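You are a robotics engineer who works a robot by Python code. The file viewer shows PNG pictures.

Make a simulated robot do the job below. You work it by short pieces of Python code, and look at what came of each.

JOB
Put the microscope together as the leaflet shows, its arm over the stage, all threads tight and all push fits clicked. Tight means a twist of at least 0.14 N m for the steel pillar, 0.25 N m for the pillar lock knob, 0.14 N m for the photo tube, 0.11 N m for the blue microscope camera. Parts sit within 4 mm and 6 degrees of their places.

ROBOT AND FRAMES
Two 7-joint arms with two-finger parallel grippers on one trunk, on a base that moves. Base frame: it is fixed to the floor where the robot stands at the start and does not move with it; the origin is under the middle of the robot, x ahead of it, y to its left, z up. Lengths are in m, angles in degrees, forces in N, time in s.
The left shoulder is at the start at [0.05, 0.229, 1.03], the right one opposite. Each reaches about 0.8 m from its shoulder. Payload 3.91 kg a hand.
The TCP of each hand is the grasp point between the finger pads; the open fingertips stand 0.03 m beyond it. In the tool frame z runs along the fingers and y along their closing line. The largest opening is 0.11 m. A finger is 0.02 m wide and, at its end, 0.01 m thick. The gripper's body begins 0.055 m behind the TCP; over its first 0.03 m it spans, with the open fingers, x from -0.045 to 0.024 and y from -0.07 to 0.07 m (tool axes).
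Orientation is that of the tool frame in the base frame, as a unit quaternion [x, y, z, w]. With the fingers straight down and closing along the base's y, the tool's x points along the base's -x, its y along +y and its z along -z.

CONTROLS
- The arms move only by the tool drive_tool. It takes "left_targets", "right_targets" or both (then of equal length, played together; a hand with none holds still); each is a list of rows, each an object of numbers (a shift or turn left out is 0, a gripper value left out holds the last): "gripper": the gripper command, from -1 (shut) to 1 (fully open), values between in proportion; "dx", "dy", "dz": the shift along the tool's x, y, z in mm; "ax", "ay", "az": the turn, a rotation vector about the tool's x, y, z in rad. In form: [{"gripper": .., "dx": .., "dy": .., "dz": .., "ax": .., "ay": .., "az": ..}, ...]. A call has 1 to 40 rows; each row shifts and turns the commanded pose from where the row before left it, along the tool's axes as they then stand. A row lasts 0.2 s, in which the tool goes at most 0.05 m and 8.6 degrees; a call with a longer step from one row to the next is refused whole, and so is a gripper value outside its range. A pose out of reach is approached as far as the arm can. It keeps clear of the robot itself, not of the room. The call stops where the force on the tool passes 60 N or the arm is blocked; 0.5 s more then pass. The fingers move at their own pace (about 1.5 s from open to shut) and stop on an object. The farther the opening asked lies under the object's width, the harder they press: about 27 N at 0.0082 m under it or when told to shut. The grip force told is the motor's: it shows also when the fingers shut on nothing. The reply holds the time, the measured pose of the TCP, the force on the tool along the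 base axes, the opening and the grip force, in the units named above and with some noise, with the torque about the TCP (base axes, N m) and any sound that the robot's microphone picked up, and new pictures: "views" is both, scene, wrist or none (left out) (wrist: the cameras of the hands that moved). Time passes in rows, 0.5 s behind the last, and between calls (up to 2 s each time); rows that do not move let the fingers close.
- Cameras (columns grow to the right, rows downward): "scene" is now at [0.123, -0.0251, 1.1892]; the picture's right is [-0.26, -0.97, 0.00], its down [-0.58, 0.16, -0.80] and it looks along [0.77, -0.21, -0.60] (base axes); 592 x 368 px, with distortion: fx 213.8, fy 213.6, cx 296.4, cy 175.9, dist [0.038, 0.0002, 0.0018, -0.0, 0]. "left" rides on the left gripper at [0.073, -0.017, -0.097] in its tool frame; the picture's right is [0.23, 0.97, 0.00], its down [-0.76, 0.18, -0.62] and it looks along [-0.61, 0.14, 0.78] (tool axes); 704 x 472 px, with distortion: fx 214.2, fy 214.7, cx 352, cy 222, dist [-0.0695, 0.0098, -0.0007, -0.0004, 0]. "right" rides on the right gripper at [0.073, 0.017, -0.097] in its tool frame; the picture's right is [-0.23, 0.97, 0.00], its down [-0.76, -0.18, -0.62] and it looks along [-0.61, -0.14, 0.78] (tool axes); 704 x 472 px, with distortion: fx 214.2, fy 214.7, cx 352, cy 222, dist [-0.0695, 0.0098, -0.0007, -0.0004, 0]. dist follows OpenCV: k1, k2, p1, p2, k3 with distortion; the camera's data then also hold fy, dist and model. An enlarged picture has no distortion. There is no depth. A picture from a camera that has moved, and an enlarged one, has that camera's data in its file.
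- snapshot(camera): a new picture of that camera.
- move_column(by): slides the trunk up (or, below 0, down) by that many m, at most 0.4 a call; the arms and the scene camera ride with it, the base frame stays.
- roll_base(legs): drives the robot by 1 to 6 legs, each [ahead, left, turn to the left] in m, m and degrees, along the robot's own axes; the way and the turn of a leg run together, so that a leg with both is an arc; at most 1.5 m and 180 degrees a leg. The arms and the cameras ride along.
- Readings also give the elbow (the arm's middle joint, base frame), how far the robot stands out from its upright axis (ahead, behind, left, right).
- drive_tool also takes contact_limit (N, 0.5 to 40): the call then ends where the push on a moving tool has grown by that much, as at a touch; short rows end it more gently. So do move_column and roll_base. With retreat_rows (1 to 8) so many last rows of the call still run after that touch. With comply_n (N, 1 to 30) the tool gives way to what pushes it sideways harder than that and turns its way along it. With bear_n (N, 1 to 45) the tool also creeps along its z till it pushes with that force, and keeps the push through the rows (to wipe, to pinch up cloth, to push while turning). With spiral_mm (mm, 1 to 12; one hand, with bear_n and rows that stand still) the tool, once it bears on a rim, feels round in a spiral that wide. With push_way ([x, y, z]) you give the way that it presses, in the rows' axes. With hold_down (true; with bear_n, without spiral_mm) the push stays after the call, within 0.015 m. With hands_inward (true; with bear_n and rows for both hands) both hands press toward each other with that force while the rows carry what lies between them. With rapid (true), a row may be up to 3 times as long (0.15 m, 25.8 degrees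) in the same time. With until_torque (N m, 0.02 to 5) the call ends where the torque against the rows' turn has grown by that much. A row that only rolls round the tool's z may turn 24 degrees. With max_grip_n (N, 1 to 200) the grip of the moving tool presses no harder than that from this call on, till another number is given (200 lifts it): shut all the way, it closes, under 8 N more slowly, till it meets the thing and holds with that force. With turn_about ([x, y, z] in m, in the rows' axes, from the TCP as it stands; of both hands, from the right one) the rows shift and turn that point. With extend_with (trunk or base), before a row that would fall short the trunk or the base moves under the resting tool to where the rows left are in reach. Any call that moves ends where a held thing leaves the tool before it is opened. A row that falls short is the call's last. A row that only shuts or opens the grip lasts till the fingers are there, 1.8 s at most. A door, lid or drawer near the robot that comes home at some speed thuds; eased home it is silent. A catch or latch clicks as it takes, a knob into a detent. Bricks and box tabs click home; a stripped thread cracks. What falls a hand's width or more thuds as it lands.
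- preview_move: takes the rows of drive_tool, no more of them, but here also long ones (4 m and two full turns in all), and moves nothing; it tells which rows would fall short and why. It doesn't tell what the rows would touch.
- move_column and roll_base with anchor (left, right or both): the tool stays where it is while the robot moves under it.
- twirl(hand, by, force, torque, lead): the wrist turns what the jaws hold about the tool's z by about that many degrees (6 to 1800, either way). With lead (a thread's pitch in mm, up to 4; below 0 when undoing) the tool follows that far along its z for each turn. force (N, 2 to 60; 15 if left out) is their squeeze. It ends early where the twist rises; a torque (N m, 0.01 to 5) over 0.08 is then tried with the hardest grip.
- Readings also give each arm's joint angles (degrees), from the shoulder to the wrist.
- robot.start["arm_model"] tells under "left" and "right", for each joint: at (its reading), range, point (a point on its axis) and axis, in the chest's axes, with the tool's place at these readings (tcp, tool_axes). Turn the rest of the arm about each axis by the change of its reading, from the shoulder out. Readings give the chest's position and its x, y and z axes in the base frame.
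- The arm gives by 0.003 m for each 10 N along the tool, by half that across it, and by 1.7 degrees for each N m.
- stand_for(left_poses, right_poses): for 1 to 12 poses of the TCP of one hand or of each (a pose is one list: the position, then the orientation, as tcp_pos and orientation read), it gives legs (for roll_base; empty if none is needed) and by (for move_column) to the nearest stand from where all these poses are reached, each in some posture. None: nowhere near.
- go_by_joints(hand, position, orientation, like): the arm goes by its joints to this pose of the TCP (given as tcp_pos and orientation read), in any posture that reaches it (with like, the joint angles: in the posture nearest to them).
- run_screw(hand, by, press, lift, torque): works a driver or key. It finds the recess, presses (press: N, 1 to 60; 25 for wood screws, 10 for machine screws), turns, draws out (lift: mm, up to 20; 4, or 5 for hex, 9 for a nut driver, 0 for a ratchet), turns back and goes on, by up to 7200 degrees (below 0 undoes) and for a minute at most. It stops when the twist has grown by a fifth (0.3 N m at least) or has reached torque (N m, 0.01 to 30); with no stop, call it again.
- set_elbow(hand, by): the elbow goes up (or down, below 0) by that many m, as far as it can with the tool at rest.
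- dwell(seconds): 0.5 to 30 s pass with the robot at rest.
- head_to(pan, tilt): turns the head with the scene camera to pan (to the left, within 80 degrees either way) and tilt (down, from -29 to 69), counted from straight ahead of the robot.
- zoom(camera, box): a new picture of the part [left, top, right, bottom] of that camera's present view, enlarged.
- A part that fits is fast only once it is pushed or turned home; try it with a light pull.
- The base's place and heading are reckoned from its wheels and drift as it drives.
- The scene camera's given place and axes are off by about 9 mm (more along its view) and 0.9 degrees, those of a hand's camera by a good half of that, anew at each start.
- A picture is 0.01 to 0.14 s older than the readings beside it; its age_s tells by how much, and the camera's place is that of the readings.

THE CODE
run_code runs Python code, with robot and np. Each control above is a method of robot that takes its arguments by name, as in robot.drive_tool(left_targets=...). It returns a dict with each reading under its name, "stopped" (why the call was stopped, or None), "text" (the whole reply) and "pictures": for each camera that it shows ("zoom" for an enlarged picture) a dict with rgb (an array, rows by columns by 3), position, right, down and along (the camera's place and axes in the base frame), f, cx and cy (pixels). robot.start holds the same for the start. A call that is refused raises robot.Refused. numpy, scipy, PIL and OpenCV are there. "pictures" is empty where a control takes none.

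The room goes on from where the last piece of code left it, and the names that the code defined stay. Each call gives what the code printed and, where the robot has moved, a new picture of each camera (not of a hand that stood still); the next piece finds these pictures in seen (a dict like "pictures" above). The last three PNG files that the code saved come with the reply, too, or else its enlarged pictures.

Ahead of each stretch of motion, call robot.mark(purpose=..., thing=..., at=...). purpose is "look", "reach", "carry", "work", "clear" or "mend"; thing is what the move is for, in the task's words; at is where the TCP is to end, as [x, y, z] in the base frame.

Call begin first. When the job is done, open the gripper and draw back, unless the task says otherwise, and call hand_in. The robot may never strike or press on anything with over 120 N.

Request:
begin()

```text
The code runs in /workdir/runs/start0.
time_s: 0.0
left_tcp_pos: [0.4051, 0.099, 1.1451]
left_orientation: [-0.001, 1.0, -0.001, 0.002]
left_contact_force: [-0.5, -0.5, 0.0]
left_wrist_torque: [0.01, 0.01, -0.03]
left_opening: 0.1099
left_grasp_force: 0.1
left_joint angles: [124.6, 24.5, -81.0, 82.5, -59.1, 115.2, -112.3]
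left_elbow: [0.2868, 0.3399, 1.1965]
right_tcp_pos: [0.3549, -0.2183, 1.1734]
right_orientation: [0.0, 1.0, 0.0, 0.0]
right_contact_force: [-0.5, 0.4, -0.1]
right_wrist_torque: [0.0, -0.03, 0.02]
right_opening: 0.1097
right_grasp_force: 0.0
right_joint angles: [144.9, 43.5, -100.4, 92.4, -47.5, 115.2, -125.0]
right_elbow: [0.1876, -0.4266, 1.2223]
trunk travel left (down, up): [-0.25, 0.253]
robot x, y, heading: [-0.0017, -0.0008, 0.0]
stands out: [0.45, 0.295, 0.406, 0.495]
chest position: [0.0007, 0.0006, 1.0291]
chest axes: [[1.0, 0.0, 0.0], [0.0, 1.0, 0.0], [0.0, 0.0, 1.0]]
head pan, tilt: [-15.0, 37.2]
at 0 s; pictures: scene, right, left
```

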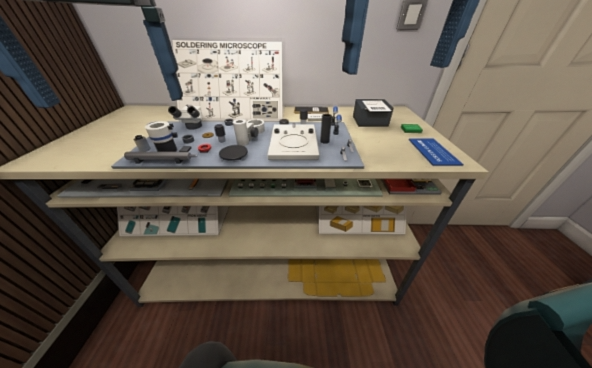

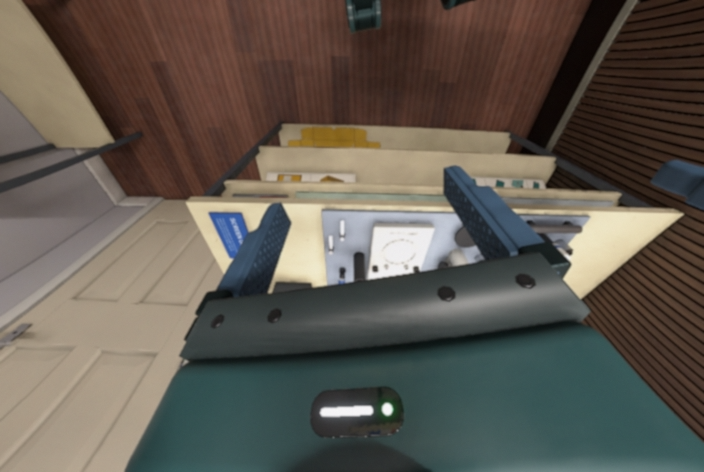

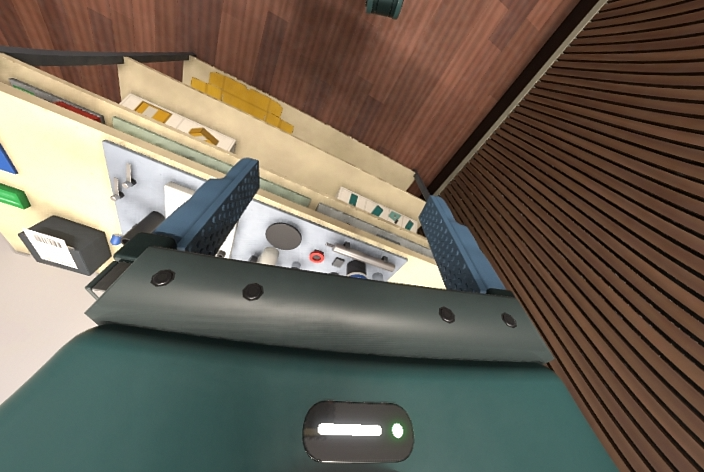

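```python
import numpy as np, json
from PIL import Image
print(robot.start.keys())
print(json.dumps(robot.start['arm_model'], default=str)[:3000])
z=robot.zoom(camera='scene', box=[168,34,290,124])
p=z['pictures']['zoom']; print({k:v for k,v in p.items() if k!='rgb'}, p['rgb'].shape)
Image.fromarray(p['rgb']).save('a.png')
z=robot.zoom(camera='scene', box=[105,95,240,175])
Image.fromarray(z['pictures']['zoom']['rgb']).save('b.png')
z=robot.zoom(camera='scene', box=[235,95,370,175])
Image.fromarray(z['pictures']['zoom']['rgb']).save('c.png')
```

```text
dict_keys(['stopped', 'text', 'time_s', 'left_tcp_pos', 'left_orientation', 'left_contact_force', 'left_wrist_torque', 'left_opening', 'left_grasp_force', 'left_joint angles', 'left_elbow', 'right_tcp_pos', 'right_orientation', 'right_contact_force', 'right_wrist_torque', 'right_opening', 'right_grasp_force', 'right_joint angles', 'right_elbow', 'trunk travel left (down, up)', 'robot x, y, heading', 'stands out', 'chest position', 'chest axes', 'head pan, tilt', 'pictures', 'arm_model'])
{"left": {"at": [124.62, 24.53, -81.03, 82.49, -59.12, 115.16, -112.31], "range": [[-66.0, 170.0], [-23.0, 147.0], [-147.0, 147.0], [2.0, 144.0], [-164.0, 164.0], [-115.0, 115.0], [-172.0, 172.0]], "point": [[0.05, 0.1646, 0.0], [0.05, 0.229, 0.0], [0.1196, 0.2676, 0.0481], [0.2871, 0.3398, 0.1674], [0.3343, 0.27, 0.2176], [0.4047, 0.0993, 0.3045], [0.4047, 0.0993, 0.2495]], "axis": [[0.0, -1.0, 0.0], [-0.5681, 0.0, 0.823], [-0.7487, -0.4152, -0.5168], [0.6144, -0.1418, -0.7761], [-0.3447, 0.8366, -0.4258], [0.9245, 0.3813, 0.0008], [-0.001, 0.0003, 1.0]], "slides": [false, false, false, false, false, false, false], "tcp": [0.4049, 0.0993, 0.1145], "tool_axes": [[-1.0, -0.0017, -0.001], [-0.0017, 1.0, -0.0003], [0.001, -0.0003, -1.0]]}, "right":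 {"at": [144.93, 43.5, -100.39, 92.37, -47.47, 115.16, -125.0], "range": [[-66.0, 170.0], [-23.0, 147.0], [-147.0, 147.0], [2.0, 144.0], [-164.0, 164.0], [-115.0, 115.0], [-172.0, 172.0]], "point": [[0.05, -0.1646, 0.0], [0.05, -0.229, 0.0], [0.0888, -0.293, 0.0552], [0.1899, -0.4281, 0.193], [0.2485, -0.3701, 0.2461], [0.3544, -0.2189, 0.333], [0.3544, -0.2189, 0.278]], "axis": [[0.0, -1.0, 0.0], [0.8184, 0.0, -0.5746], [0.4168, -0.6884, 0.5937], [-0.7336, 0.1309, 0.6668], [0.519, 0.7413, 0.4256], [-0.8191, 0.5736, 0.0], [0.0003, 0.0003, -1.0]], "slides": [false, false, false, false, false, false, false], "tcp": [0.3545, -0.2188, 0.143], "tool_axes": [[-1.0, 0.0, -0.0003], [0.0, 1.0, 0.0003], [0.0003, 0.0003, -1.0]]}}
{'position': array([ 0.123 , -0.0251,  1.1892]), 'right': array([-0.2581, -0.9661,  0.    ]), 'down': array([-0.5836,  0.1559, -0.7969]), 'along': array([ 0.7699, -0.2057, -0.6041]), 'f': 897.1, 'cx': 574.6, 'cy': 588.4, 'age_s': 0.073} (373, 592, 3)
at 0 s; pictures: a.png, b.png, c.png
```

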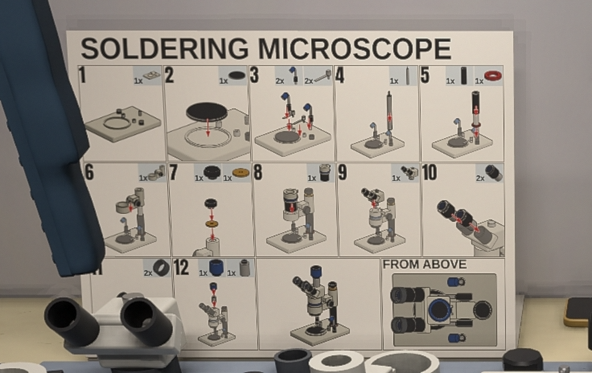

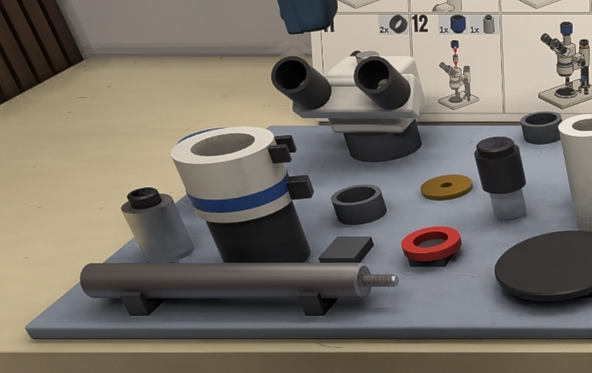

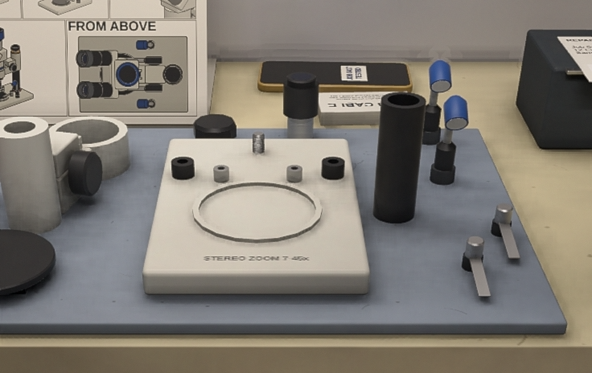

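```python
def zs(cam, box, name, scale=2):
    z=robot.zoom(camera=cam, box=box)
    p=z['pictures']['zoom']
    im=Image.fromarray(p['rgb'])
    im=im.resize((im.width*scale, im.height*scale), Image.LANCZOS)
    im.save(name)
    return p
p=zs('scene',[172,48,236,88],'a.png')
p=zs('scene',[224,48,288,88],'b.png')
p=zs('scene',[172,72,236,112],'c.png')
```

```text
at 0 s; pictures: a.png, b.png, c.png
```

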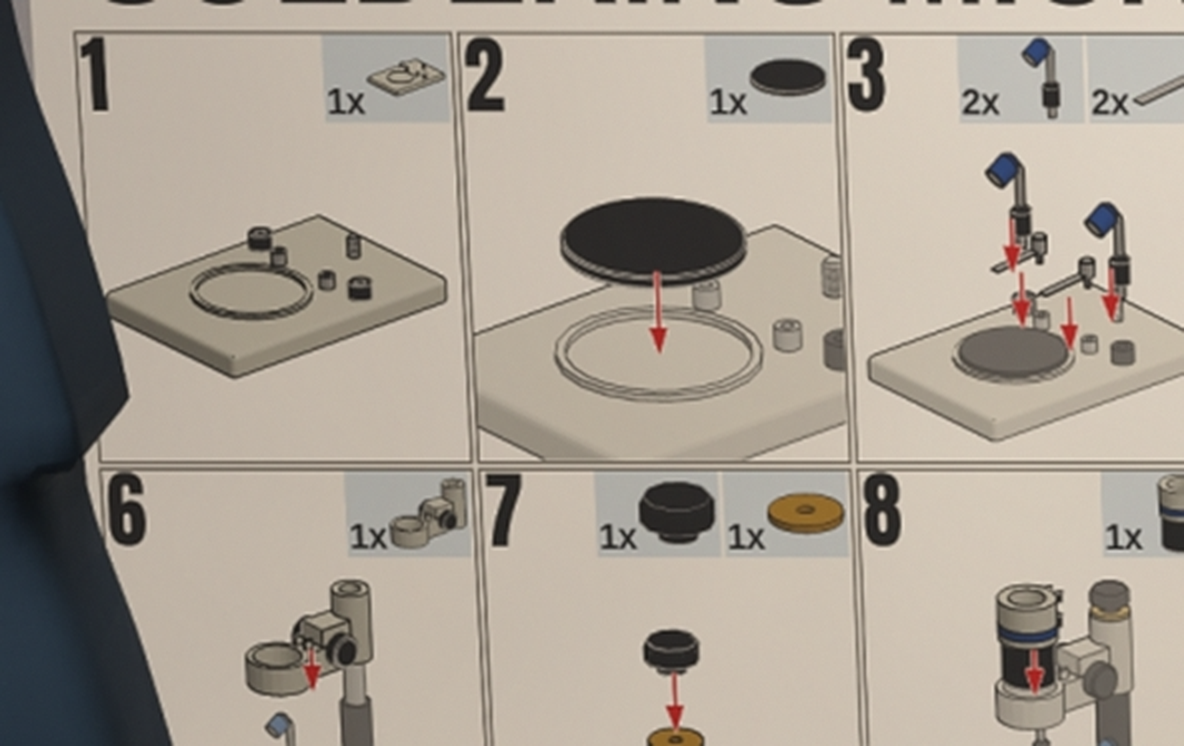

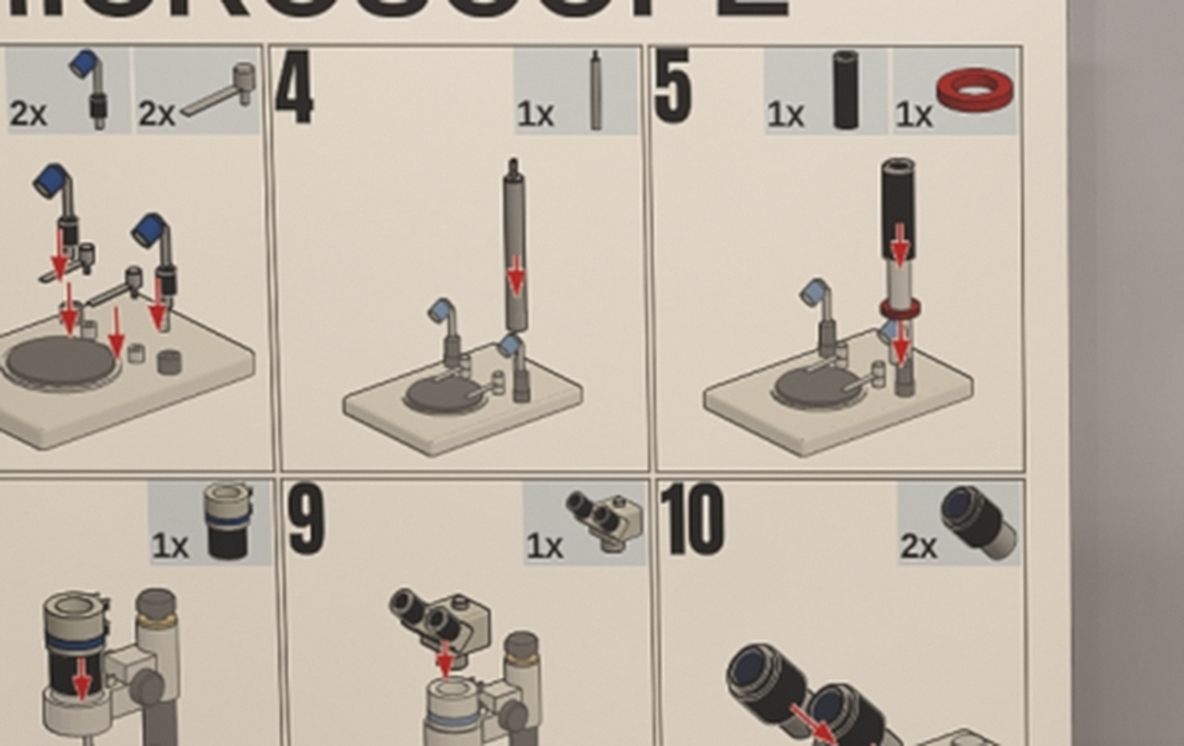

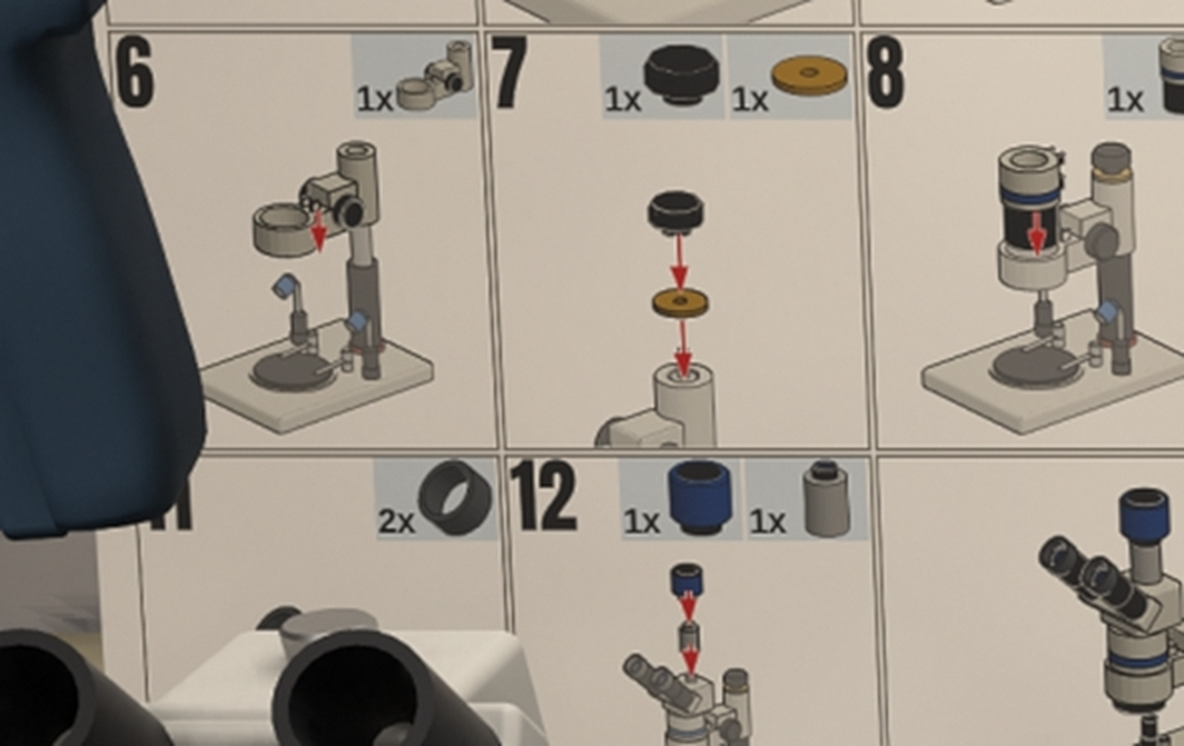

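```python
p=zs('scene',[224,72,288,112],'a.png')
p=zs('scene',[224,90,288,130],'b.png')
p=zs('scene',[172,90,236,130],'c.png')
```

```text
at 0 s; pictures: a.png, b.png, c.png
```

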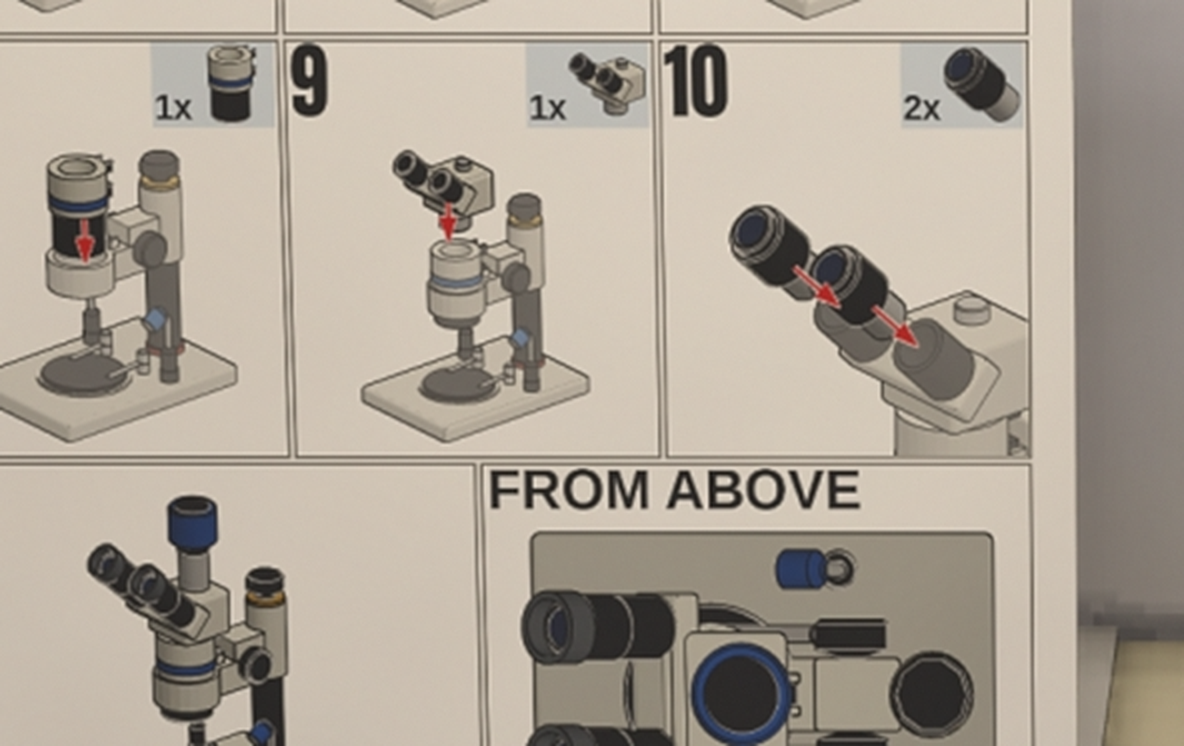

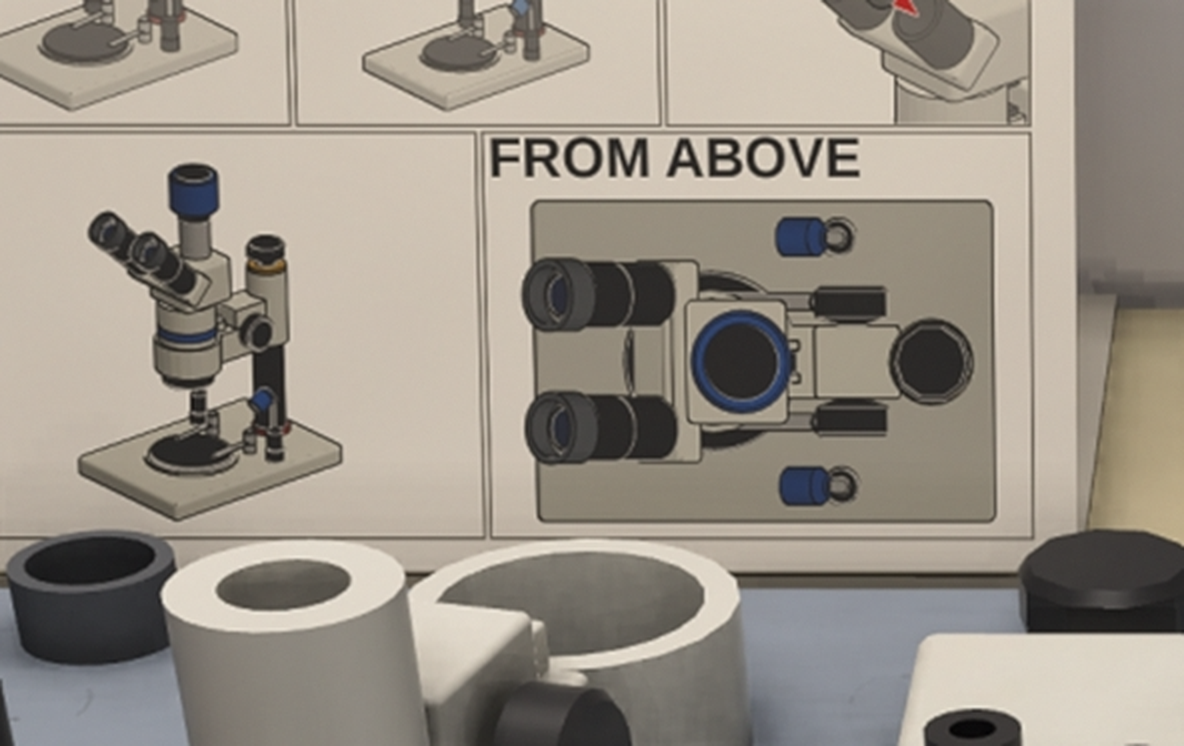

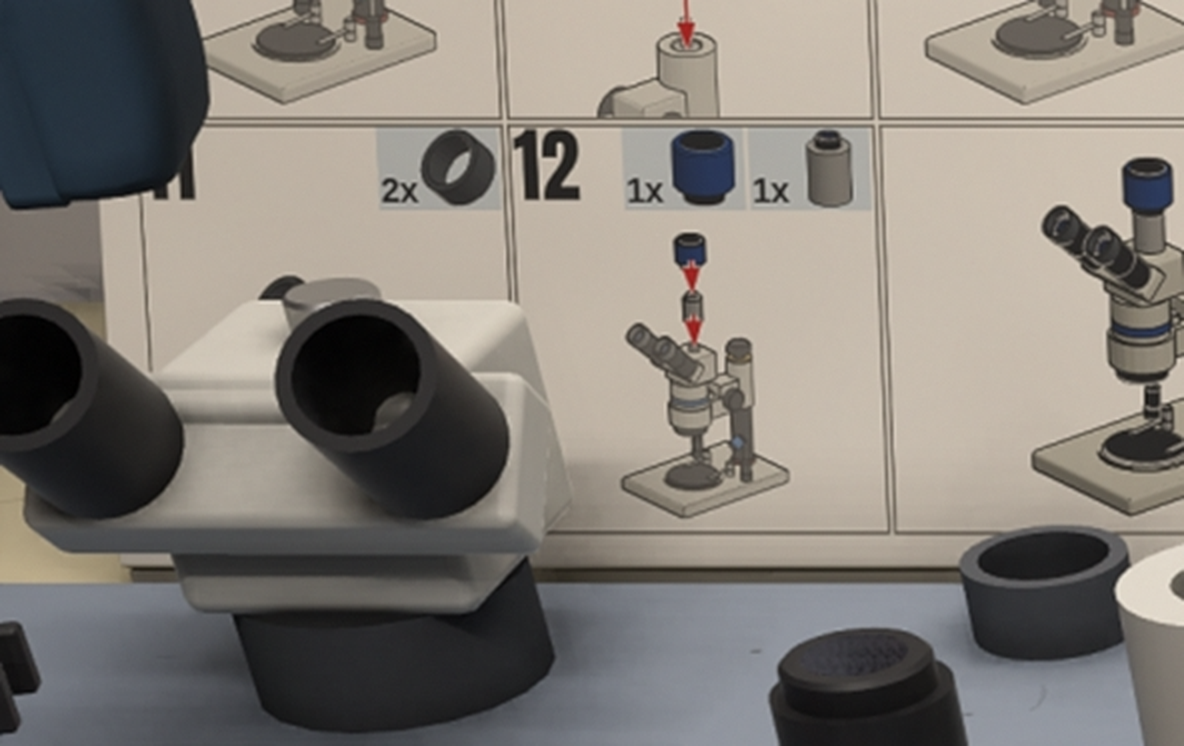

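```python
Z={}
Z['s1']=zs('scene',[108,112,198,172],'a.png')
Z['s2']=zs('scene',[180,110,270,170],'b.png')
Z['s3']=zs('scene',[262,102,366,170],'c.png')
```

```text
at 0 s; pictures: a.png, b.png, c.png
```

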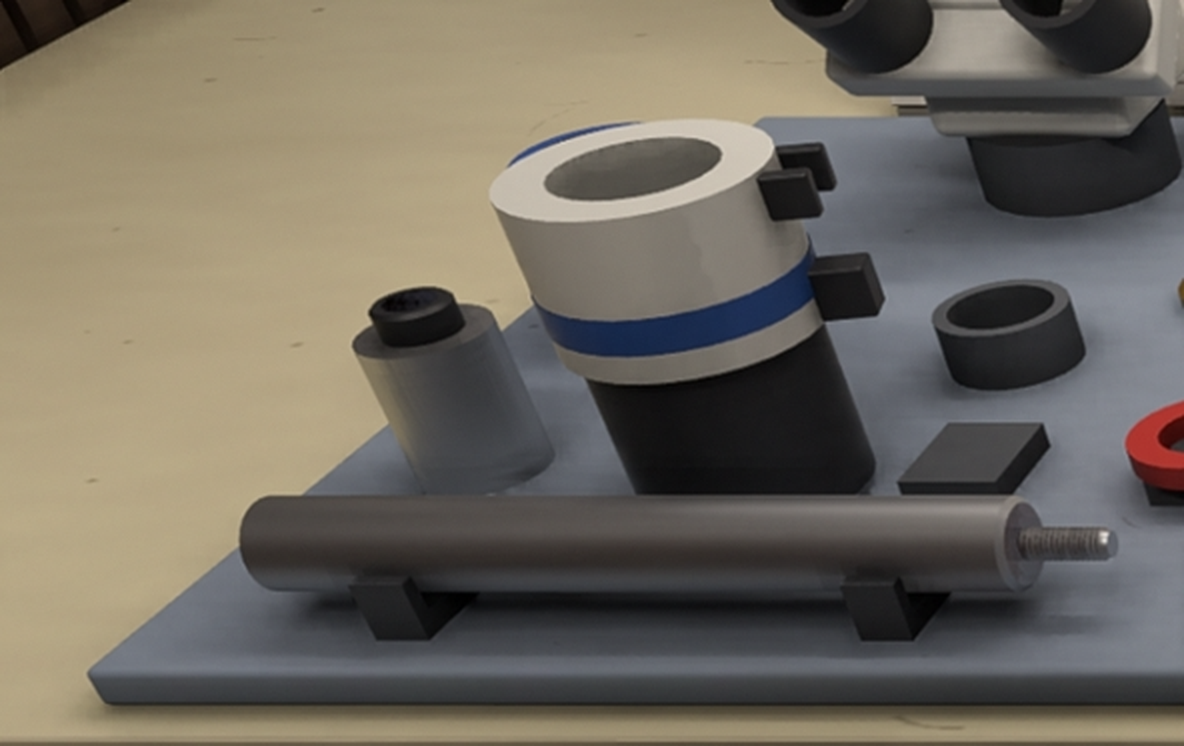

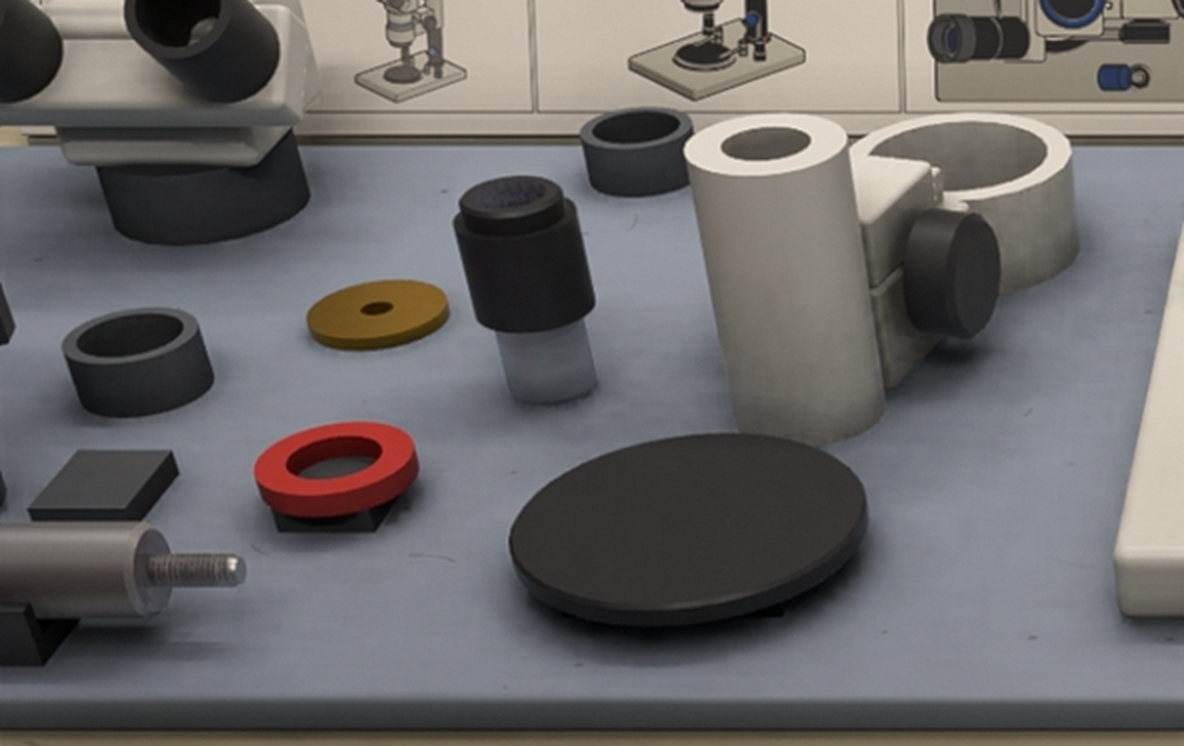

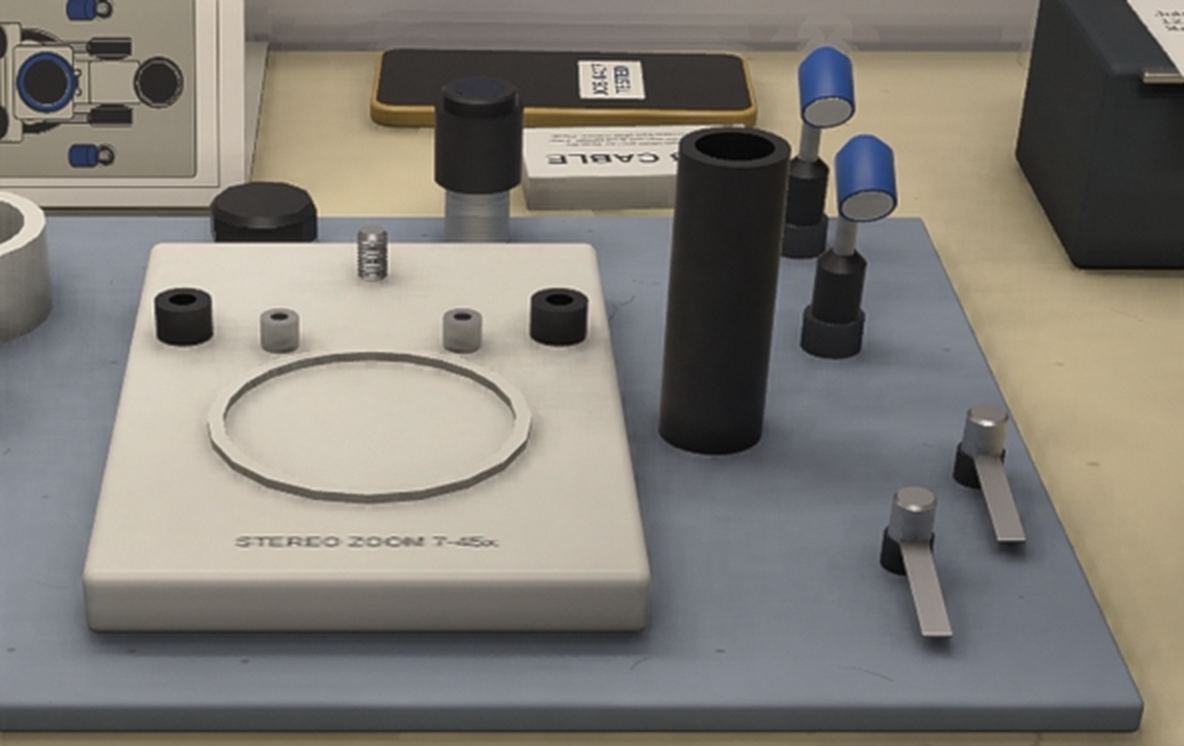

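```python
Z['r1']=zs('right',[315,200,475,307],'a.png')
Z['l1']=zs('left',[95,130,255,237],'b.png')
Z['l2']=zs('left',[230,190,410,310],'c.png')
for k in Z: print(k,{a:b for a,b in Z[k].items() if a!='rgb'},Z[k]['rgb'].shape)
```

```text
s1 {'position': array([ 0.123 , -0.0251,  1.1892]), 'right': array([-0.2581, -0.9661,  0.    ]), 'down': array([-0.5836,  0.1559, -0.7969]), 'along': array([ 0.7699, -0.2057, -0.6041]), 'f': 1342.0, 'cx': 1176.8, 'cy': 397.9, 'age_s': 0.073} (373, 592, 3)
s2 {'position': array([ 0.123 , -0.0251,  1.1892]), 'right': array([-0.2581, -0.9661,  0.    ]), 'down': array([-0.5836,  0.1559, -0.7969]), 'along': array([ 0.7699, -0.2057, -0.6041]), 'f': 1331.2, 'cx': 736.4, 'cy': 409.7, 'age_s': 0.073} (373, 592, 3)
s3 {'position': array([ 0.123 , -0.0251,  1.1892]), 'right': array([-0.2581, -0.9661,  0.    ]), 'down': array([-0.5836,  0.1559, -0.7969]), 'along': array([ 0.7699, -0.2057, -0.6041]), 'f': 1174.8, 'cx': 199.9, 'cy': 405.5, 'age_s': 0.073} (373, 592, 3)
r1 {'position': array([ 0.2808, -0.2014,  1.2697]), 'right': array([ 2.280e-01,  9.736e-01, -5.000e-04]), 'down': array([ 0.7605, -0.1778,  0.6245]), 'along': array([ 0.6079, -0.1427, -0.781 ]), 'f': 914.2, 'cx': 159.8, 'cy': 97.0, 'age_s': 0.074} (474, 704, 3)
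l1 {'position': array([0.3322, 0.0816, 1.241 ]), 'right': array([-2.289e-01,  9.735e-01, -1.000e-04]), 'down': array([0.7607, 0.179 , 0.624 ]), 'along': array([ 0.6074,  0.1428, -0.7815]), 'f': 809.2, 'cx': 1075.5, 'cy': 396.7, 'age_s': 0.071} (474, 704, 3)
l2 {'position': array([0.3322, 0.0816, 1.241 ]), 'right': array([-2.289e-01,  9.735e-01, -1.000e-04]), 'down': array([0.7607, 0.179 , 0.624 ]), 'along': array([ 0.6074,  0.1428, -0.7815]), 'f': 813.8, 'cx': 479.5, 'cy': 125.8, 'age_s': 0.071} (474, 704, 3)
at 0 s; pictures: a.png, b.png, c.png
```

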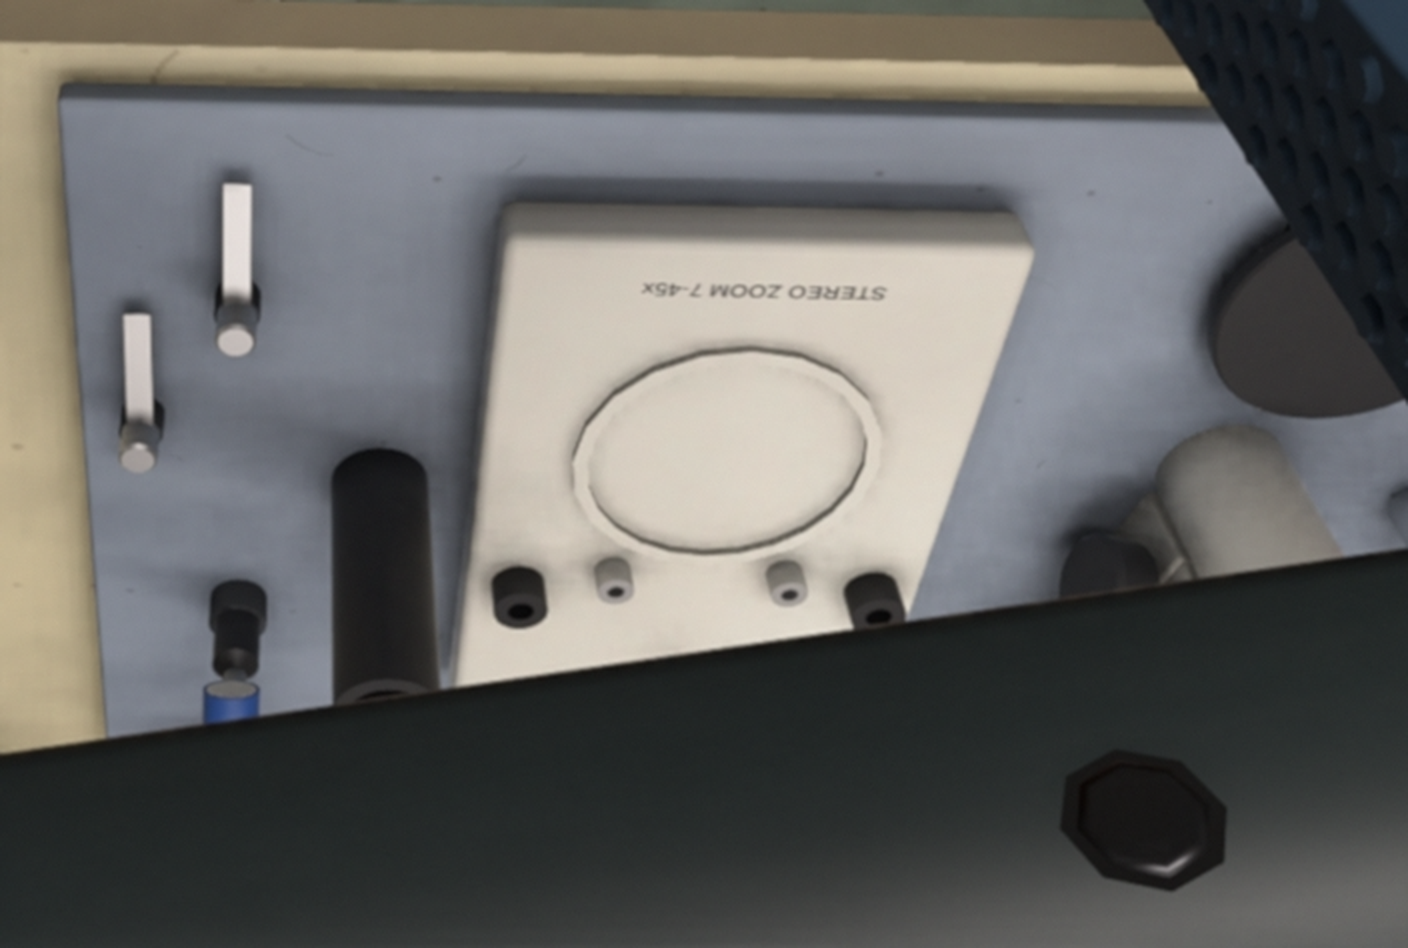

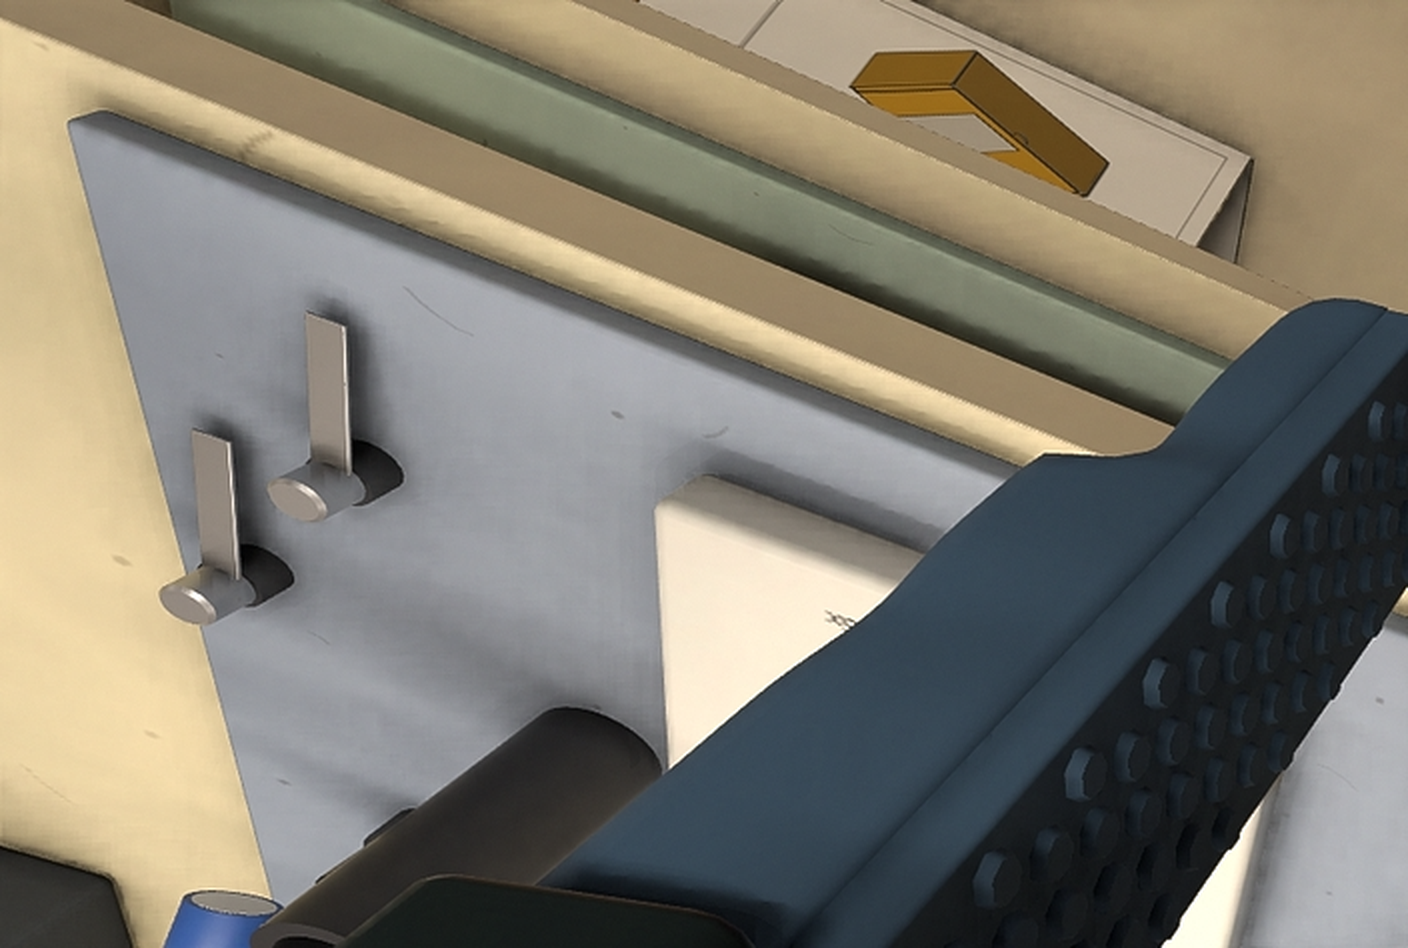

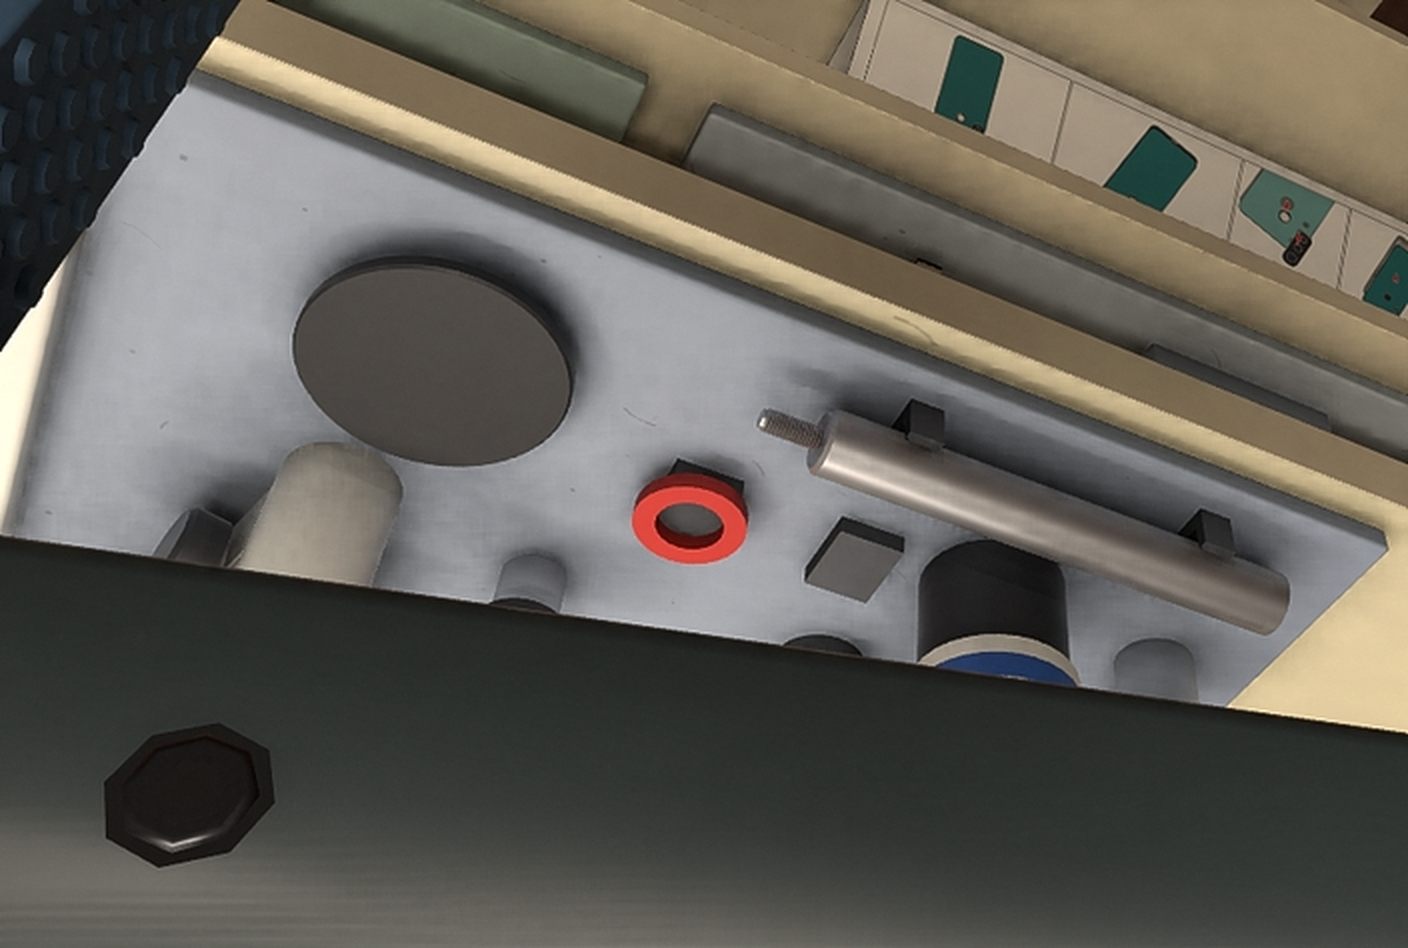

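```python
from scipy.spatial.transform import Rotation as Rot
from scipy.optimize import least_squares
np.set_printoptions(precision=4, suppress=True, linewidth=150)
def ray(p,uv,scale=2):
    u=(uv[0]+0.5)/scale-0.5; v=(uv[1]+0.5)/scale-0.5
    d=np.array(p['along'])+np.array(p['right'])*(u-p['cx'])/p['f']+np.array(p['down'])*(v-p['cy'])/p['f']
    return np.array(p['position']), d/np.linalg.norm(d)
def tri(obs):
    A=np.zeros((3,3));b=np.zeros(3);rs=[]
    for k,uv in obs.items():
        o,d=ray(Z[k],uv);M=np.eye(3)-np.outer(d,d);A+=M;b+=M@o;rs.append((o,M))
    x=np.linalg.solve(A,b)
    return x,[np.linalg.norm(M@(x-o)) for o,M in rs]
OBS={
'matFR':{'s3':(1141,703),'r1':(60,97),'l1':(68,123)},
'clip1top':{'s3':(914,495),'r1':(235,340),'l1':(297,498)},
'clip2top':{'s3':(987,412),'r1':(137,458),'l1':(187,602)},
'clip1tip':{'s3':(936,634),'r1':(237,184),'l1':(326,318)},
'clip2tip':{'s3':(1011,540),'r1':(137,314),'l1':(211,436)},
'matFL':{'s1':(89,672),'l2':(1388,547)},
'piltip':{'s1':(1108,543),'s2':(236,570),'l2':(763,420)},
'red':{'s2':(337,458),'l2':(690,524)},
'spot1':{'s3':(720,651),'r1':(437,179),'l1':(617,414)},
'spot2':{'s3':(245,661),'r1':(879,173)},
'spot3':{'s3':(12,649),'s2':(1033,637),'r1':(1091,192),'l2':(183,157)},
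'spot4':{'s2':(884,632),'r1':(1210,201),'l2':(305,209)},
'lampsockR':{'s3':(560,299),'r1':(520,611)},
'lampsockL':{'s3':(183,299),'r1':(878,617)},
'clipsockR':{'s3':(462,316),'r1':(616,591)},
'clipsockL':{'s3':(279,316),'r1':(789,594)},
}
for n,o in OBS.items():
    x,e=tri(o);print(n,x,np.array(e))
```

```text
matFR [ 0.5425 -0.3345  0.8652] [0.0104 0.0036 0.008 ]
clip1top [ 0.6194 -0.3054  0.8866] [0.0104 0.0046 0.0076]
clip2top [ 0.6597 -0.3467  0.886 ] [0.0109 0.005  0.0077]
clip1tip [ 0.577  -0.2942  0.8709] [0.0103 0.0044 0.0077]
clip2tip [ 0.6176 -0.3356  0.87  ] [0.0109 0.0046 0.0082]
matFL [0.7352 0.3369 0.8472] [0.0012 0.0012]
piltip [0.6957 0.11   0.8705] [0.0033 0.0037 0.007 ]
red [0.7562 0.0924 0.8652] [0.0054 0.0054]
spot1 [ 0.5918 -0.2412  0.8654] [0.0101 0.0045 0.0077]
spot2 [ 0.6389 -0.1185  0.8449] [0.0021 0.0021]
spot3 [ 0.6415 -0.0632  0.8604] [0.0056 0.0058 0.0054 0.009 ]
spot4 [ 0.6509 -0.0316  0.8637] [0.008  0.0045 0.0063]
lampsockR [ 0.7825 -0.2514  0.8691] [0.0031 0.0031]
lampsockL [ 0.8066 -0.1339  0.8733] [0.004 0.004]
clipsockR [ 0.7799 -0.2182  0.8686] [0.0032 0.0032]
clipsockL [ 0.7919 -0.1617  0.8704] [0.0036 0.0036]
at 0 s; pictures: none, as the robot has not moved
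```

```python
CAMOF={'s':'scene','r':'right','l':'left'}
CAL={'scene':np.zeros(6),'left':np.zeros(6),'right':np.zeros(6)}
def campose(p,cal):
    R=np.stack([p['right'],p['down'],p['along']],1).astype(float)
    R=Rot.from_matrix(R).as_matrix()
    return np.array(p['position'])+R@cal[:3], R@Rot.from_rotvec(cal[3:]).as_matrix()
def proj(k,X,cal=None,scale=2):
    p=Z[k]; o,R=campose(p,(cal or CAL)[CAMOF[k[0]]])
    c=(np.asarray(X)-o)@R
    uv=c[...,:2]/c[...,2:3]*p['f']+np.array([p['cx'],p['cy']])
    return (uv+0.5)*scale-0.5
def ray(k,uv,scale=2):
    p=Z[k]; o,R=campose(p,CAL[CAMOF[k[0]]])
    u=(uv[0]+0.5)/scale-0.5; v=(uv[1]+0.5)/scale-0.5
    d=R@np.array([(u-p['cx'])/p['f'],(v-p['cy'])/p['f'],1]);return o,d/np.linalg.norm(d)
def tri(obs):
    A=np.zeros((3,3));b=np.zeros(3);rs=[]
    for k,uv in obs.items():
        o,d=ray(k,uv);M=np.eye(3)-np.outer(d,d);A+=M;b+=M@o;rs.append((o,M))
    x=np.linalg.solve(A,b)
    return x,np.array([np.linalg.norm(M@(x-o)) for o,M in rs])
def onz(k,uv,z):
    o,d=ray(k,uv);return o+d*(z-o[2])/d[2]
names=list(OBS); X0=np.array([tri(OBS[n])[0] for n in names])
flat=['matFR','matFL','spot1','spot2','spot3','spot4']
def res(v):
    cal={'scene':v[:6],'left':v[6:12],'right':v[12:18]};X=v[19:].reshape(-1,3);r=[]
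    for n,x in zip(names,X):
        for k,uv in OBS[n].items(): r+=list((proj(k,x,cal)-uv)/2)
        if n in flat: r.append((x[2]-v[18])/0.0005)
    for c,s in (('scene',1),('left',.6),('right',.6)):
        r+=list(cal[c][:3]/(0.005*s))+list(cal[c][3:]/(0.009*s))
    return np.array(r)
s=least_squares(res,np.r_[np.zeros(18),0.855,X0.ravel()],x_scale=0.01)
v=s.x;CAL={'scene':v[:6],'left':v[6:12],'right':v[12:18]};print(CAL,v[18],s.cost)
P0=dict(zip(names,v[19:].reshape(-1,3)))
d=P0['matFL']-P0['matFR'];ang=np.arctan2(d[1],d[0])-np.pi/2;print(np.degrees(ang),np.linalg.norm(d))
RB=Rot.from_rotvec([0,0,ang]).as_matrix()
for n in names: print(n,P0[n],RB.T@P0[n])
zm=v[18]
for n,k,uv,h in [('matBR','s3',(918,218),0),('matBL','s1',(762,118),0),('baseFL','s3',(88,630),0),('baseFR','s3',(648,630),0),('sleeve','s3',(711,432),0),('lamp1','s3',(831,343),0),('lamp2','s3',(802,246),0),('disc','s2',(688,520),0.015),('armtube','s2',(808,405),0),('armring','s2',(975,250),0),('eye1','s2',(552,382),0),('washer','s2',(377,312),0.003),('cup1','s2',(146,385),0),('cup2','s2',(642,176),0),('head','s2',(210,205),0),('zoom','s1',(755,475),0),('ptube','s1',(485,465),0),('knob','s3',(264,204),0.025),('stud','s3',(372,276),0.02),('pilL','s1',(265,542),0.02),('pilR','s1',(1020,543),0.02)]:
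    x=onz(k,uv,zm+h);print(n,x,RB.T@x)
```

```text
{'scene': array([ 0.0069, -0.0071, -0.0064,  0.0106, -0.002 , -0.0023]), 'left': array([ 0.001 , -0.0005,  0.0026, -0.0022, -0.002 ,  0.002 ]), 'right': array([ 0.001 , -0.0009,  0.0007,  0.0037,  0.0028,  0.0013])} 0.8775618024190524 8.841714874310293
-14.729391457000501 0.6662831808774491
matFR [ 0.5363 -0.329   0.8776] [ 0.6024 -0.1819  0.8776]
clip1top [ 0.611  -0.3003  0.8989] [ 0.6673 -0.1351  0.8989]
clip2top [ 0.6495 -0.3401  0.899 ] [ 0.7146 -0.1637  0.899 ]
clip1tip [ 0.5699 -0.2896  0.8832] [ 0.6248 -0.1352  0.8832]
clip2tip [ 0.6088 -0.3295  0.8833] [ 0.6726 -0.1639  0.8833]
matFL [0.7057 0.3153 0.8776] [0.6024 0.4844 0.8776]
piltip [0.6786 0.1033 0.8929] [0.6301 0.2725 0.8929]
red [0.7345 0.0875 0.8886] [0.6881 0.2714 0.8886]
spot1 [ 0.5848 -0.238   0.8777] [ 0.626  -0.0815  0.8777]
spot2 [ 0.6106 -0.1209  0.8775] [0.6213 0.0384 0.8775]
spot3 [ 0.6307 -0.0648  0.8776] [0.6265 0.0977 0.8776]
spot4 [ 0.6415 -0.0328  0.8775] [0.6287 0.1314 0.8775]
lampsockR [ 0.7328 -0.2419  0.908 ] [ 0.7702 -0.0477  0.908 ]
lampsockL [ 0.7616 -0.1347  0.9076] [0.7708 0.0634 0.9076]
clipsockR [ 0.7325 -0.2119  0.9061] [ 0.7623 -0.0187  0.9061]
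clipsockL [ 0.7467 -0.1604  0.9058] [0.7629 0.0347 0.9058]
matBR [ 0.8289 -0.4052  0.8776] [ 0.9047 -0.1812  0.8776]
matBL [0.998  0.2381 0.8776] [0.9046 0.484  0.8776]
baseFL [ 0.6351 -0.0849  0.8776] [0.6358 0.0794 0.8776]
baseFR [ 0.5986 -0.2236  0.8776] [ 0.6358 -0.0641  0.8776]
sleeve [ 0.6969 -0.2782  0.8776] [ 0.7447 -0.0919  0.8776]
lamp1 [ 0.7437 -0.3362  0.8776] [ 0.8047 -0.136   0.8776]
lamp2 [ 0.8166 -0.3567  0.8776] [ 0.8805 -0.1374  0.8776]
disc [0.676  0.0065 0.8926] [0.6521 0.1781 0.8926]
armtube [ 0.7553 -0.0229  0.8776] [0.7363 0.1699 0.8776]
armring [ 0.8387 -0.0746  0.8776] [0.8302 0.1411 0.8776]
eye1 [0.7852 0.0407 0.8776] [0.7491 0.239  0.8776]
washer [0.8333 0.0862 0.8806] [0.784  0.2953 0.8806]
cup1 [0.8102 0.1426 0.8776] [0.7473 0.3439 0.8776]
cup2 [0.9169 0.0163 0.8776] [0.8826 0.2489 0.8776]
head [0.9272 0.1394 0.8776] [0.8613 0.3706 0.8776]
zoom [0.7616 0.195  0.8776] [0.6869 0.3822 0.8776]
ptube [0.7833 0.2589 0.8776] [0.6918 0.4495 0.8776]
knob [ 0.8384 -0.1754  0.9026] [0.8555 0.0435 0.9026]
stud [ 0.7856 -0.1982  0.8976] [0.8101 0.008  0.8976]
pilL [0.717  0.2771 0.8976] [0.623  0.4503 0.8976]
pilR [0.6751 0.1196 0.8976] [0.6226 0.2873 0.8976]
at 0 s; pictures: none, as the robot has not moved
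```

```python
Z['r2']=zs('right',[280,0,520,160],'a.png')
Z['l3']=zs('left',[280,0,520,160],'b.png')
Z['s4']=zs('scene',[90,170,440,368],'c.png')
```

```text
at 0 s; pictures: a.png, b.png, c.png
```

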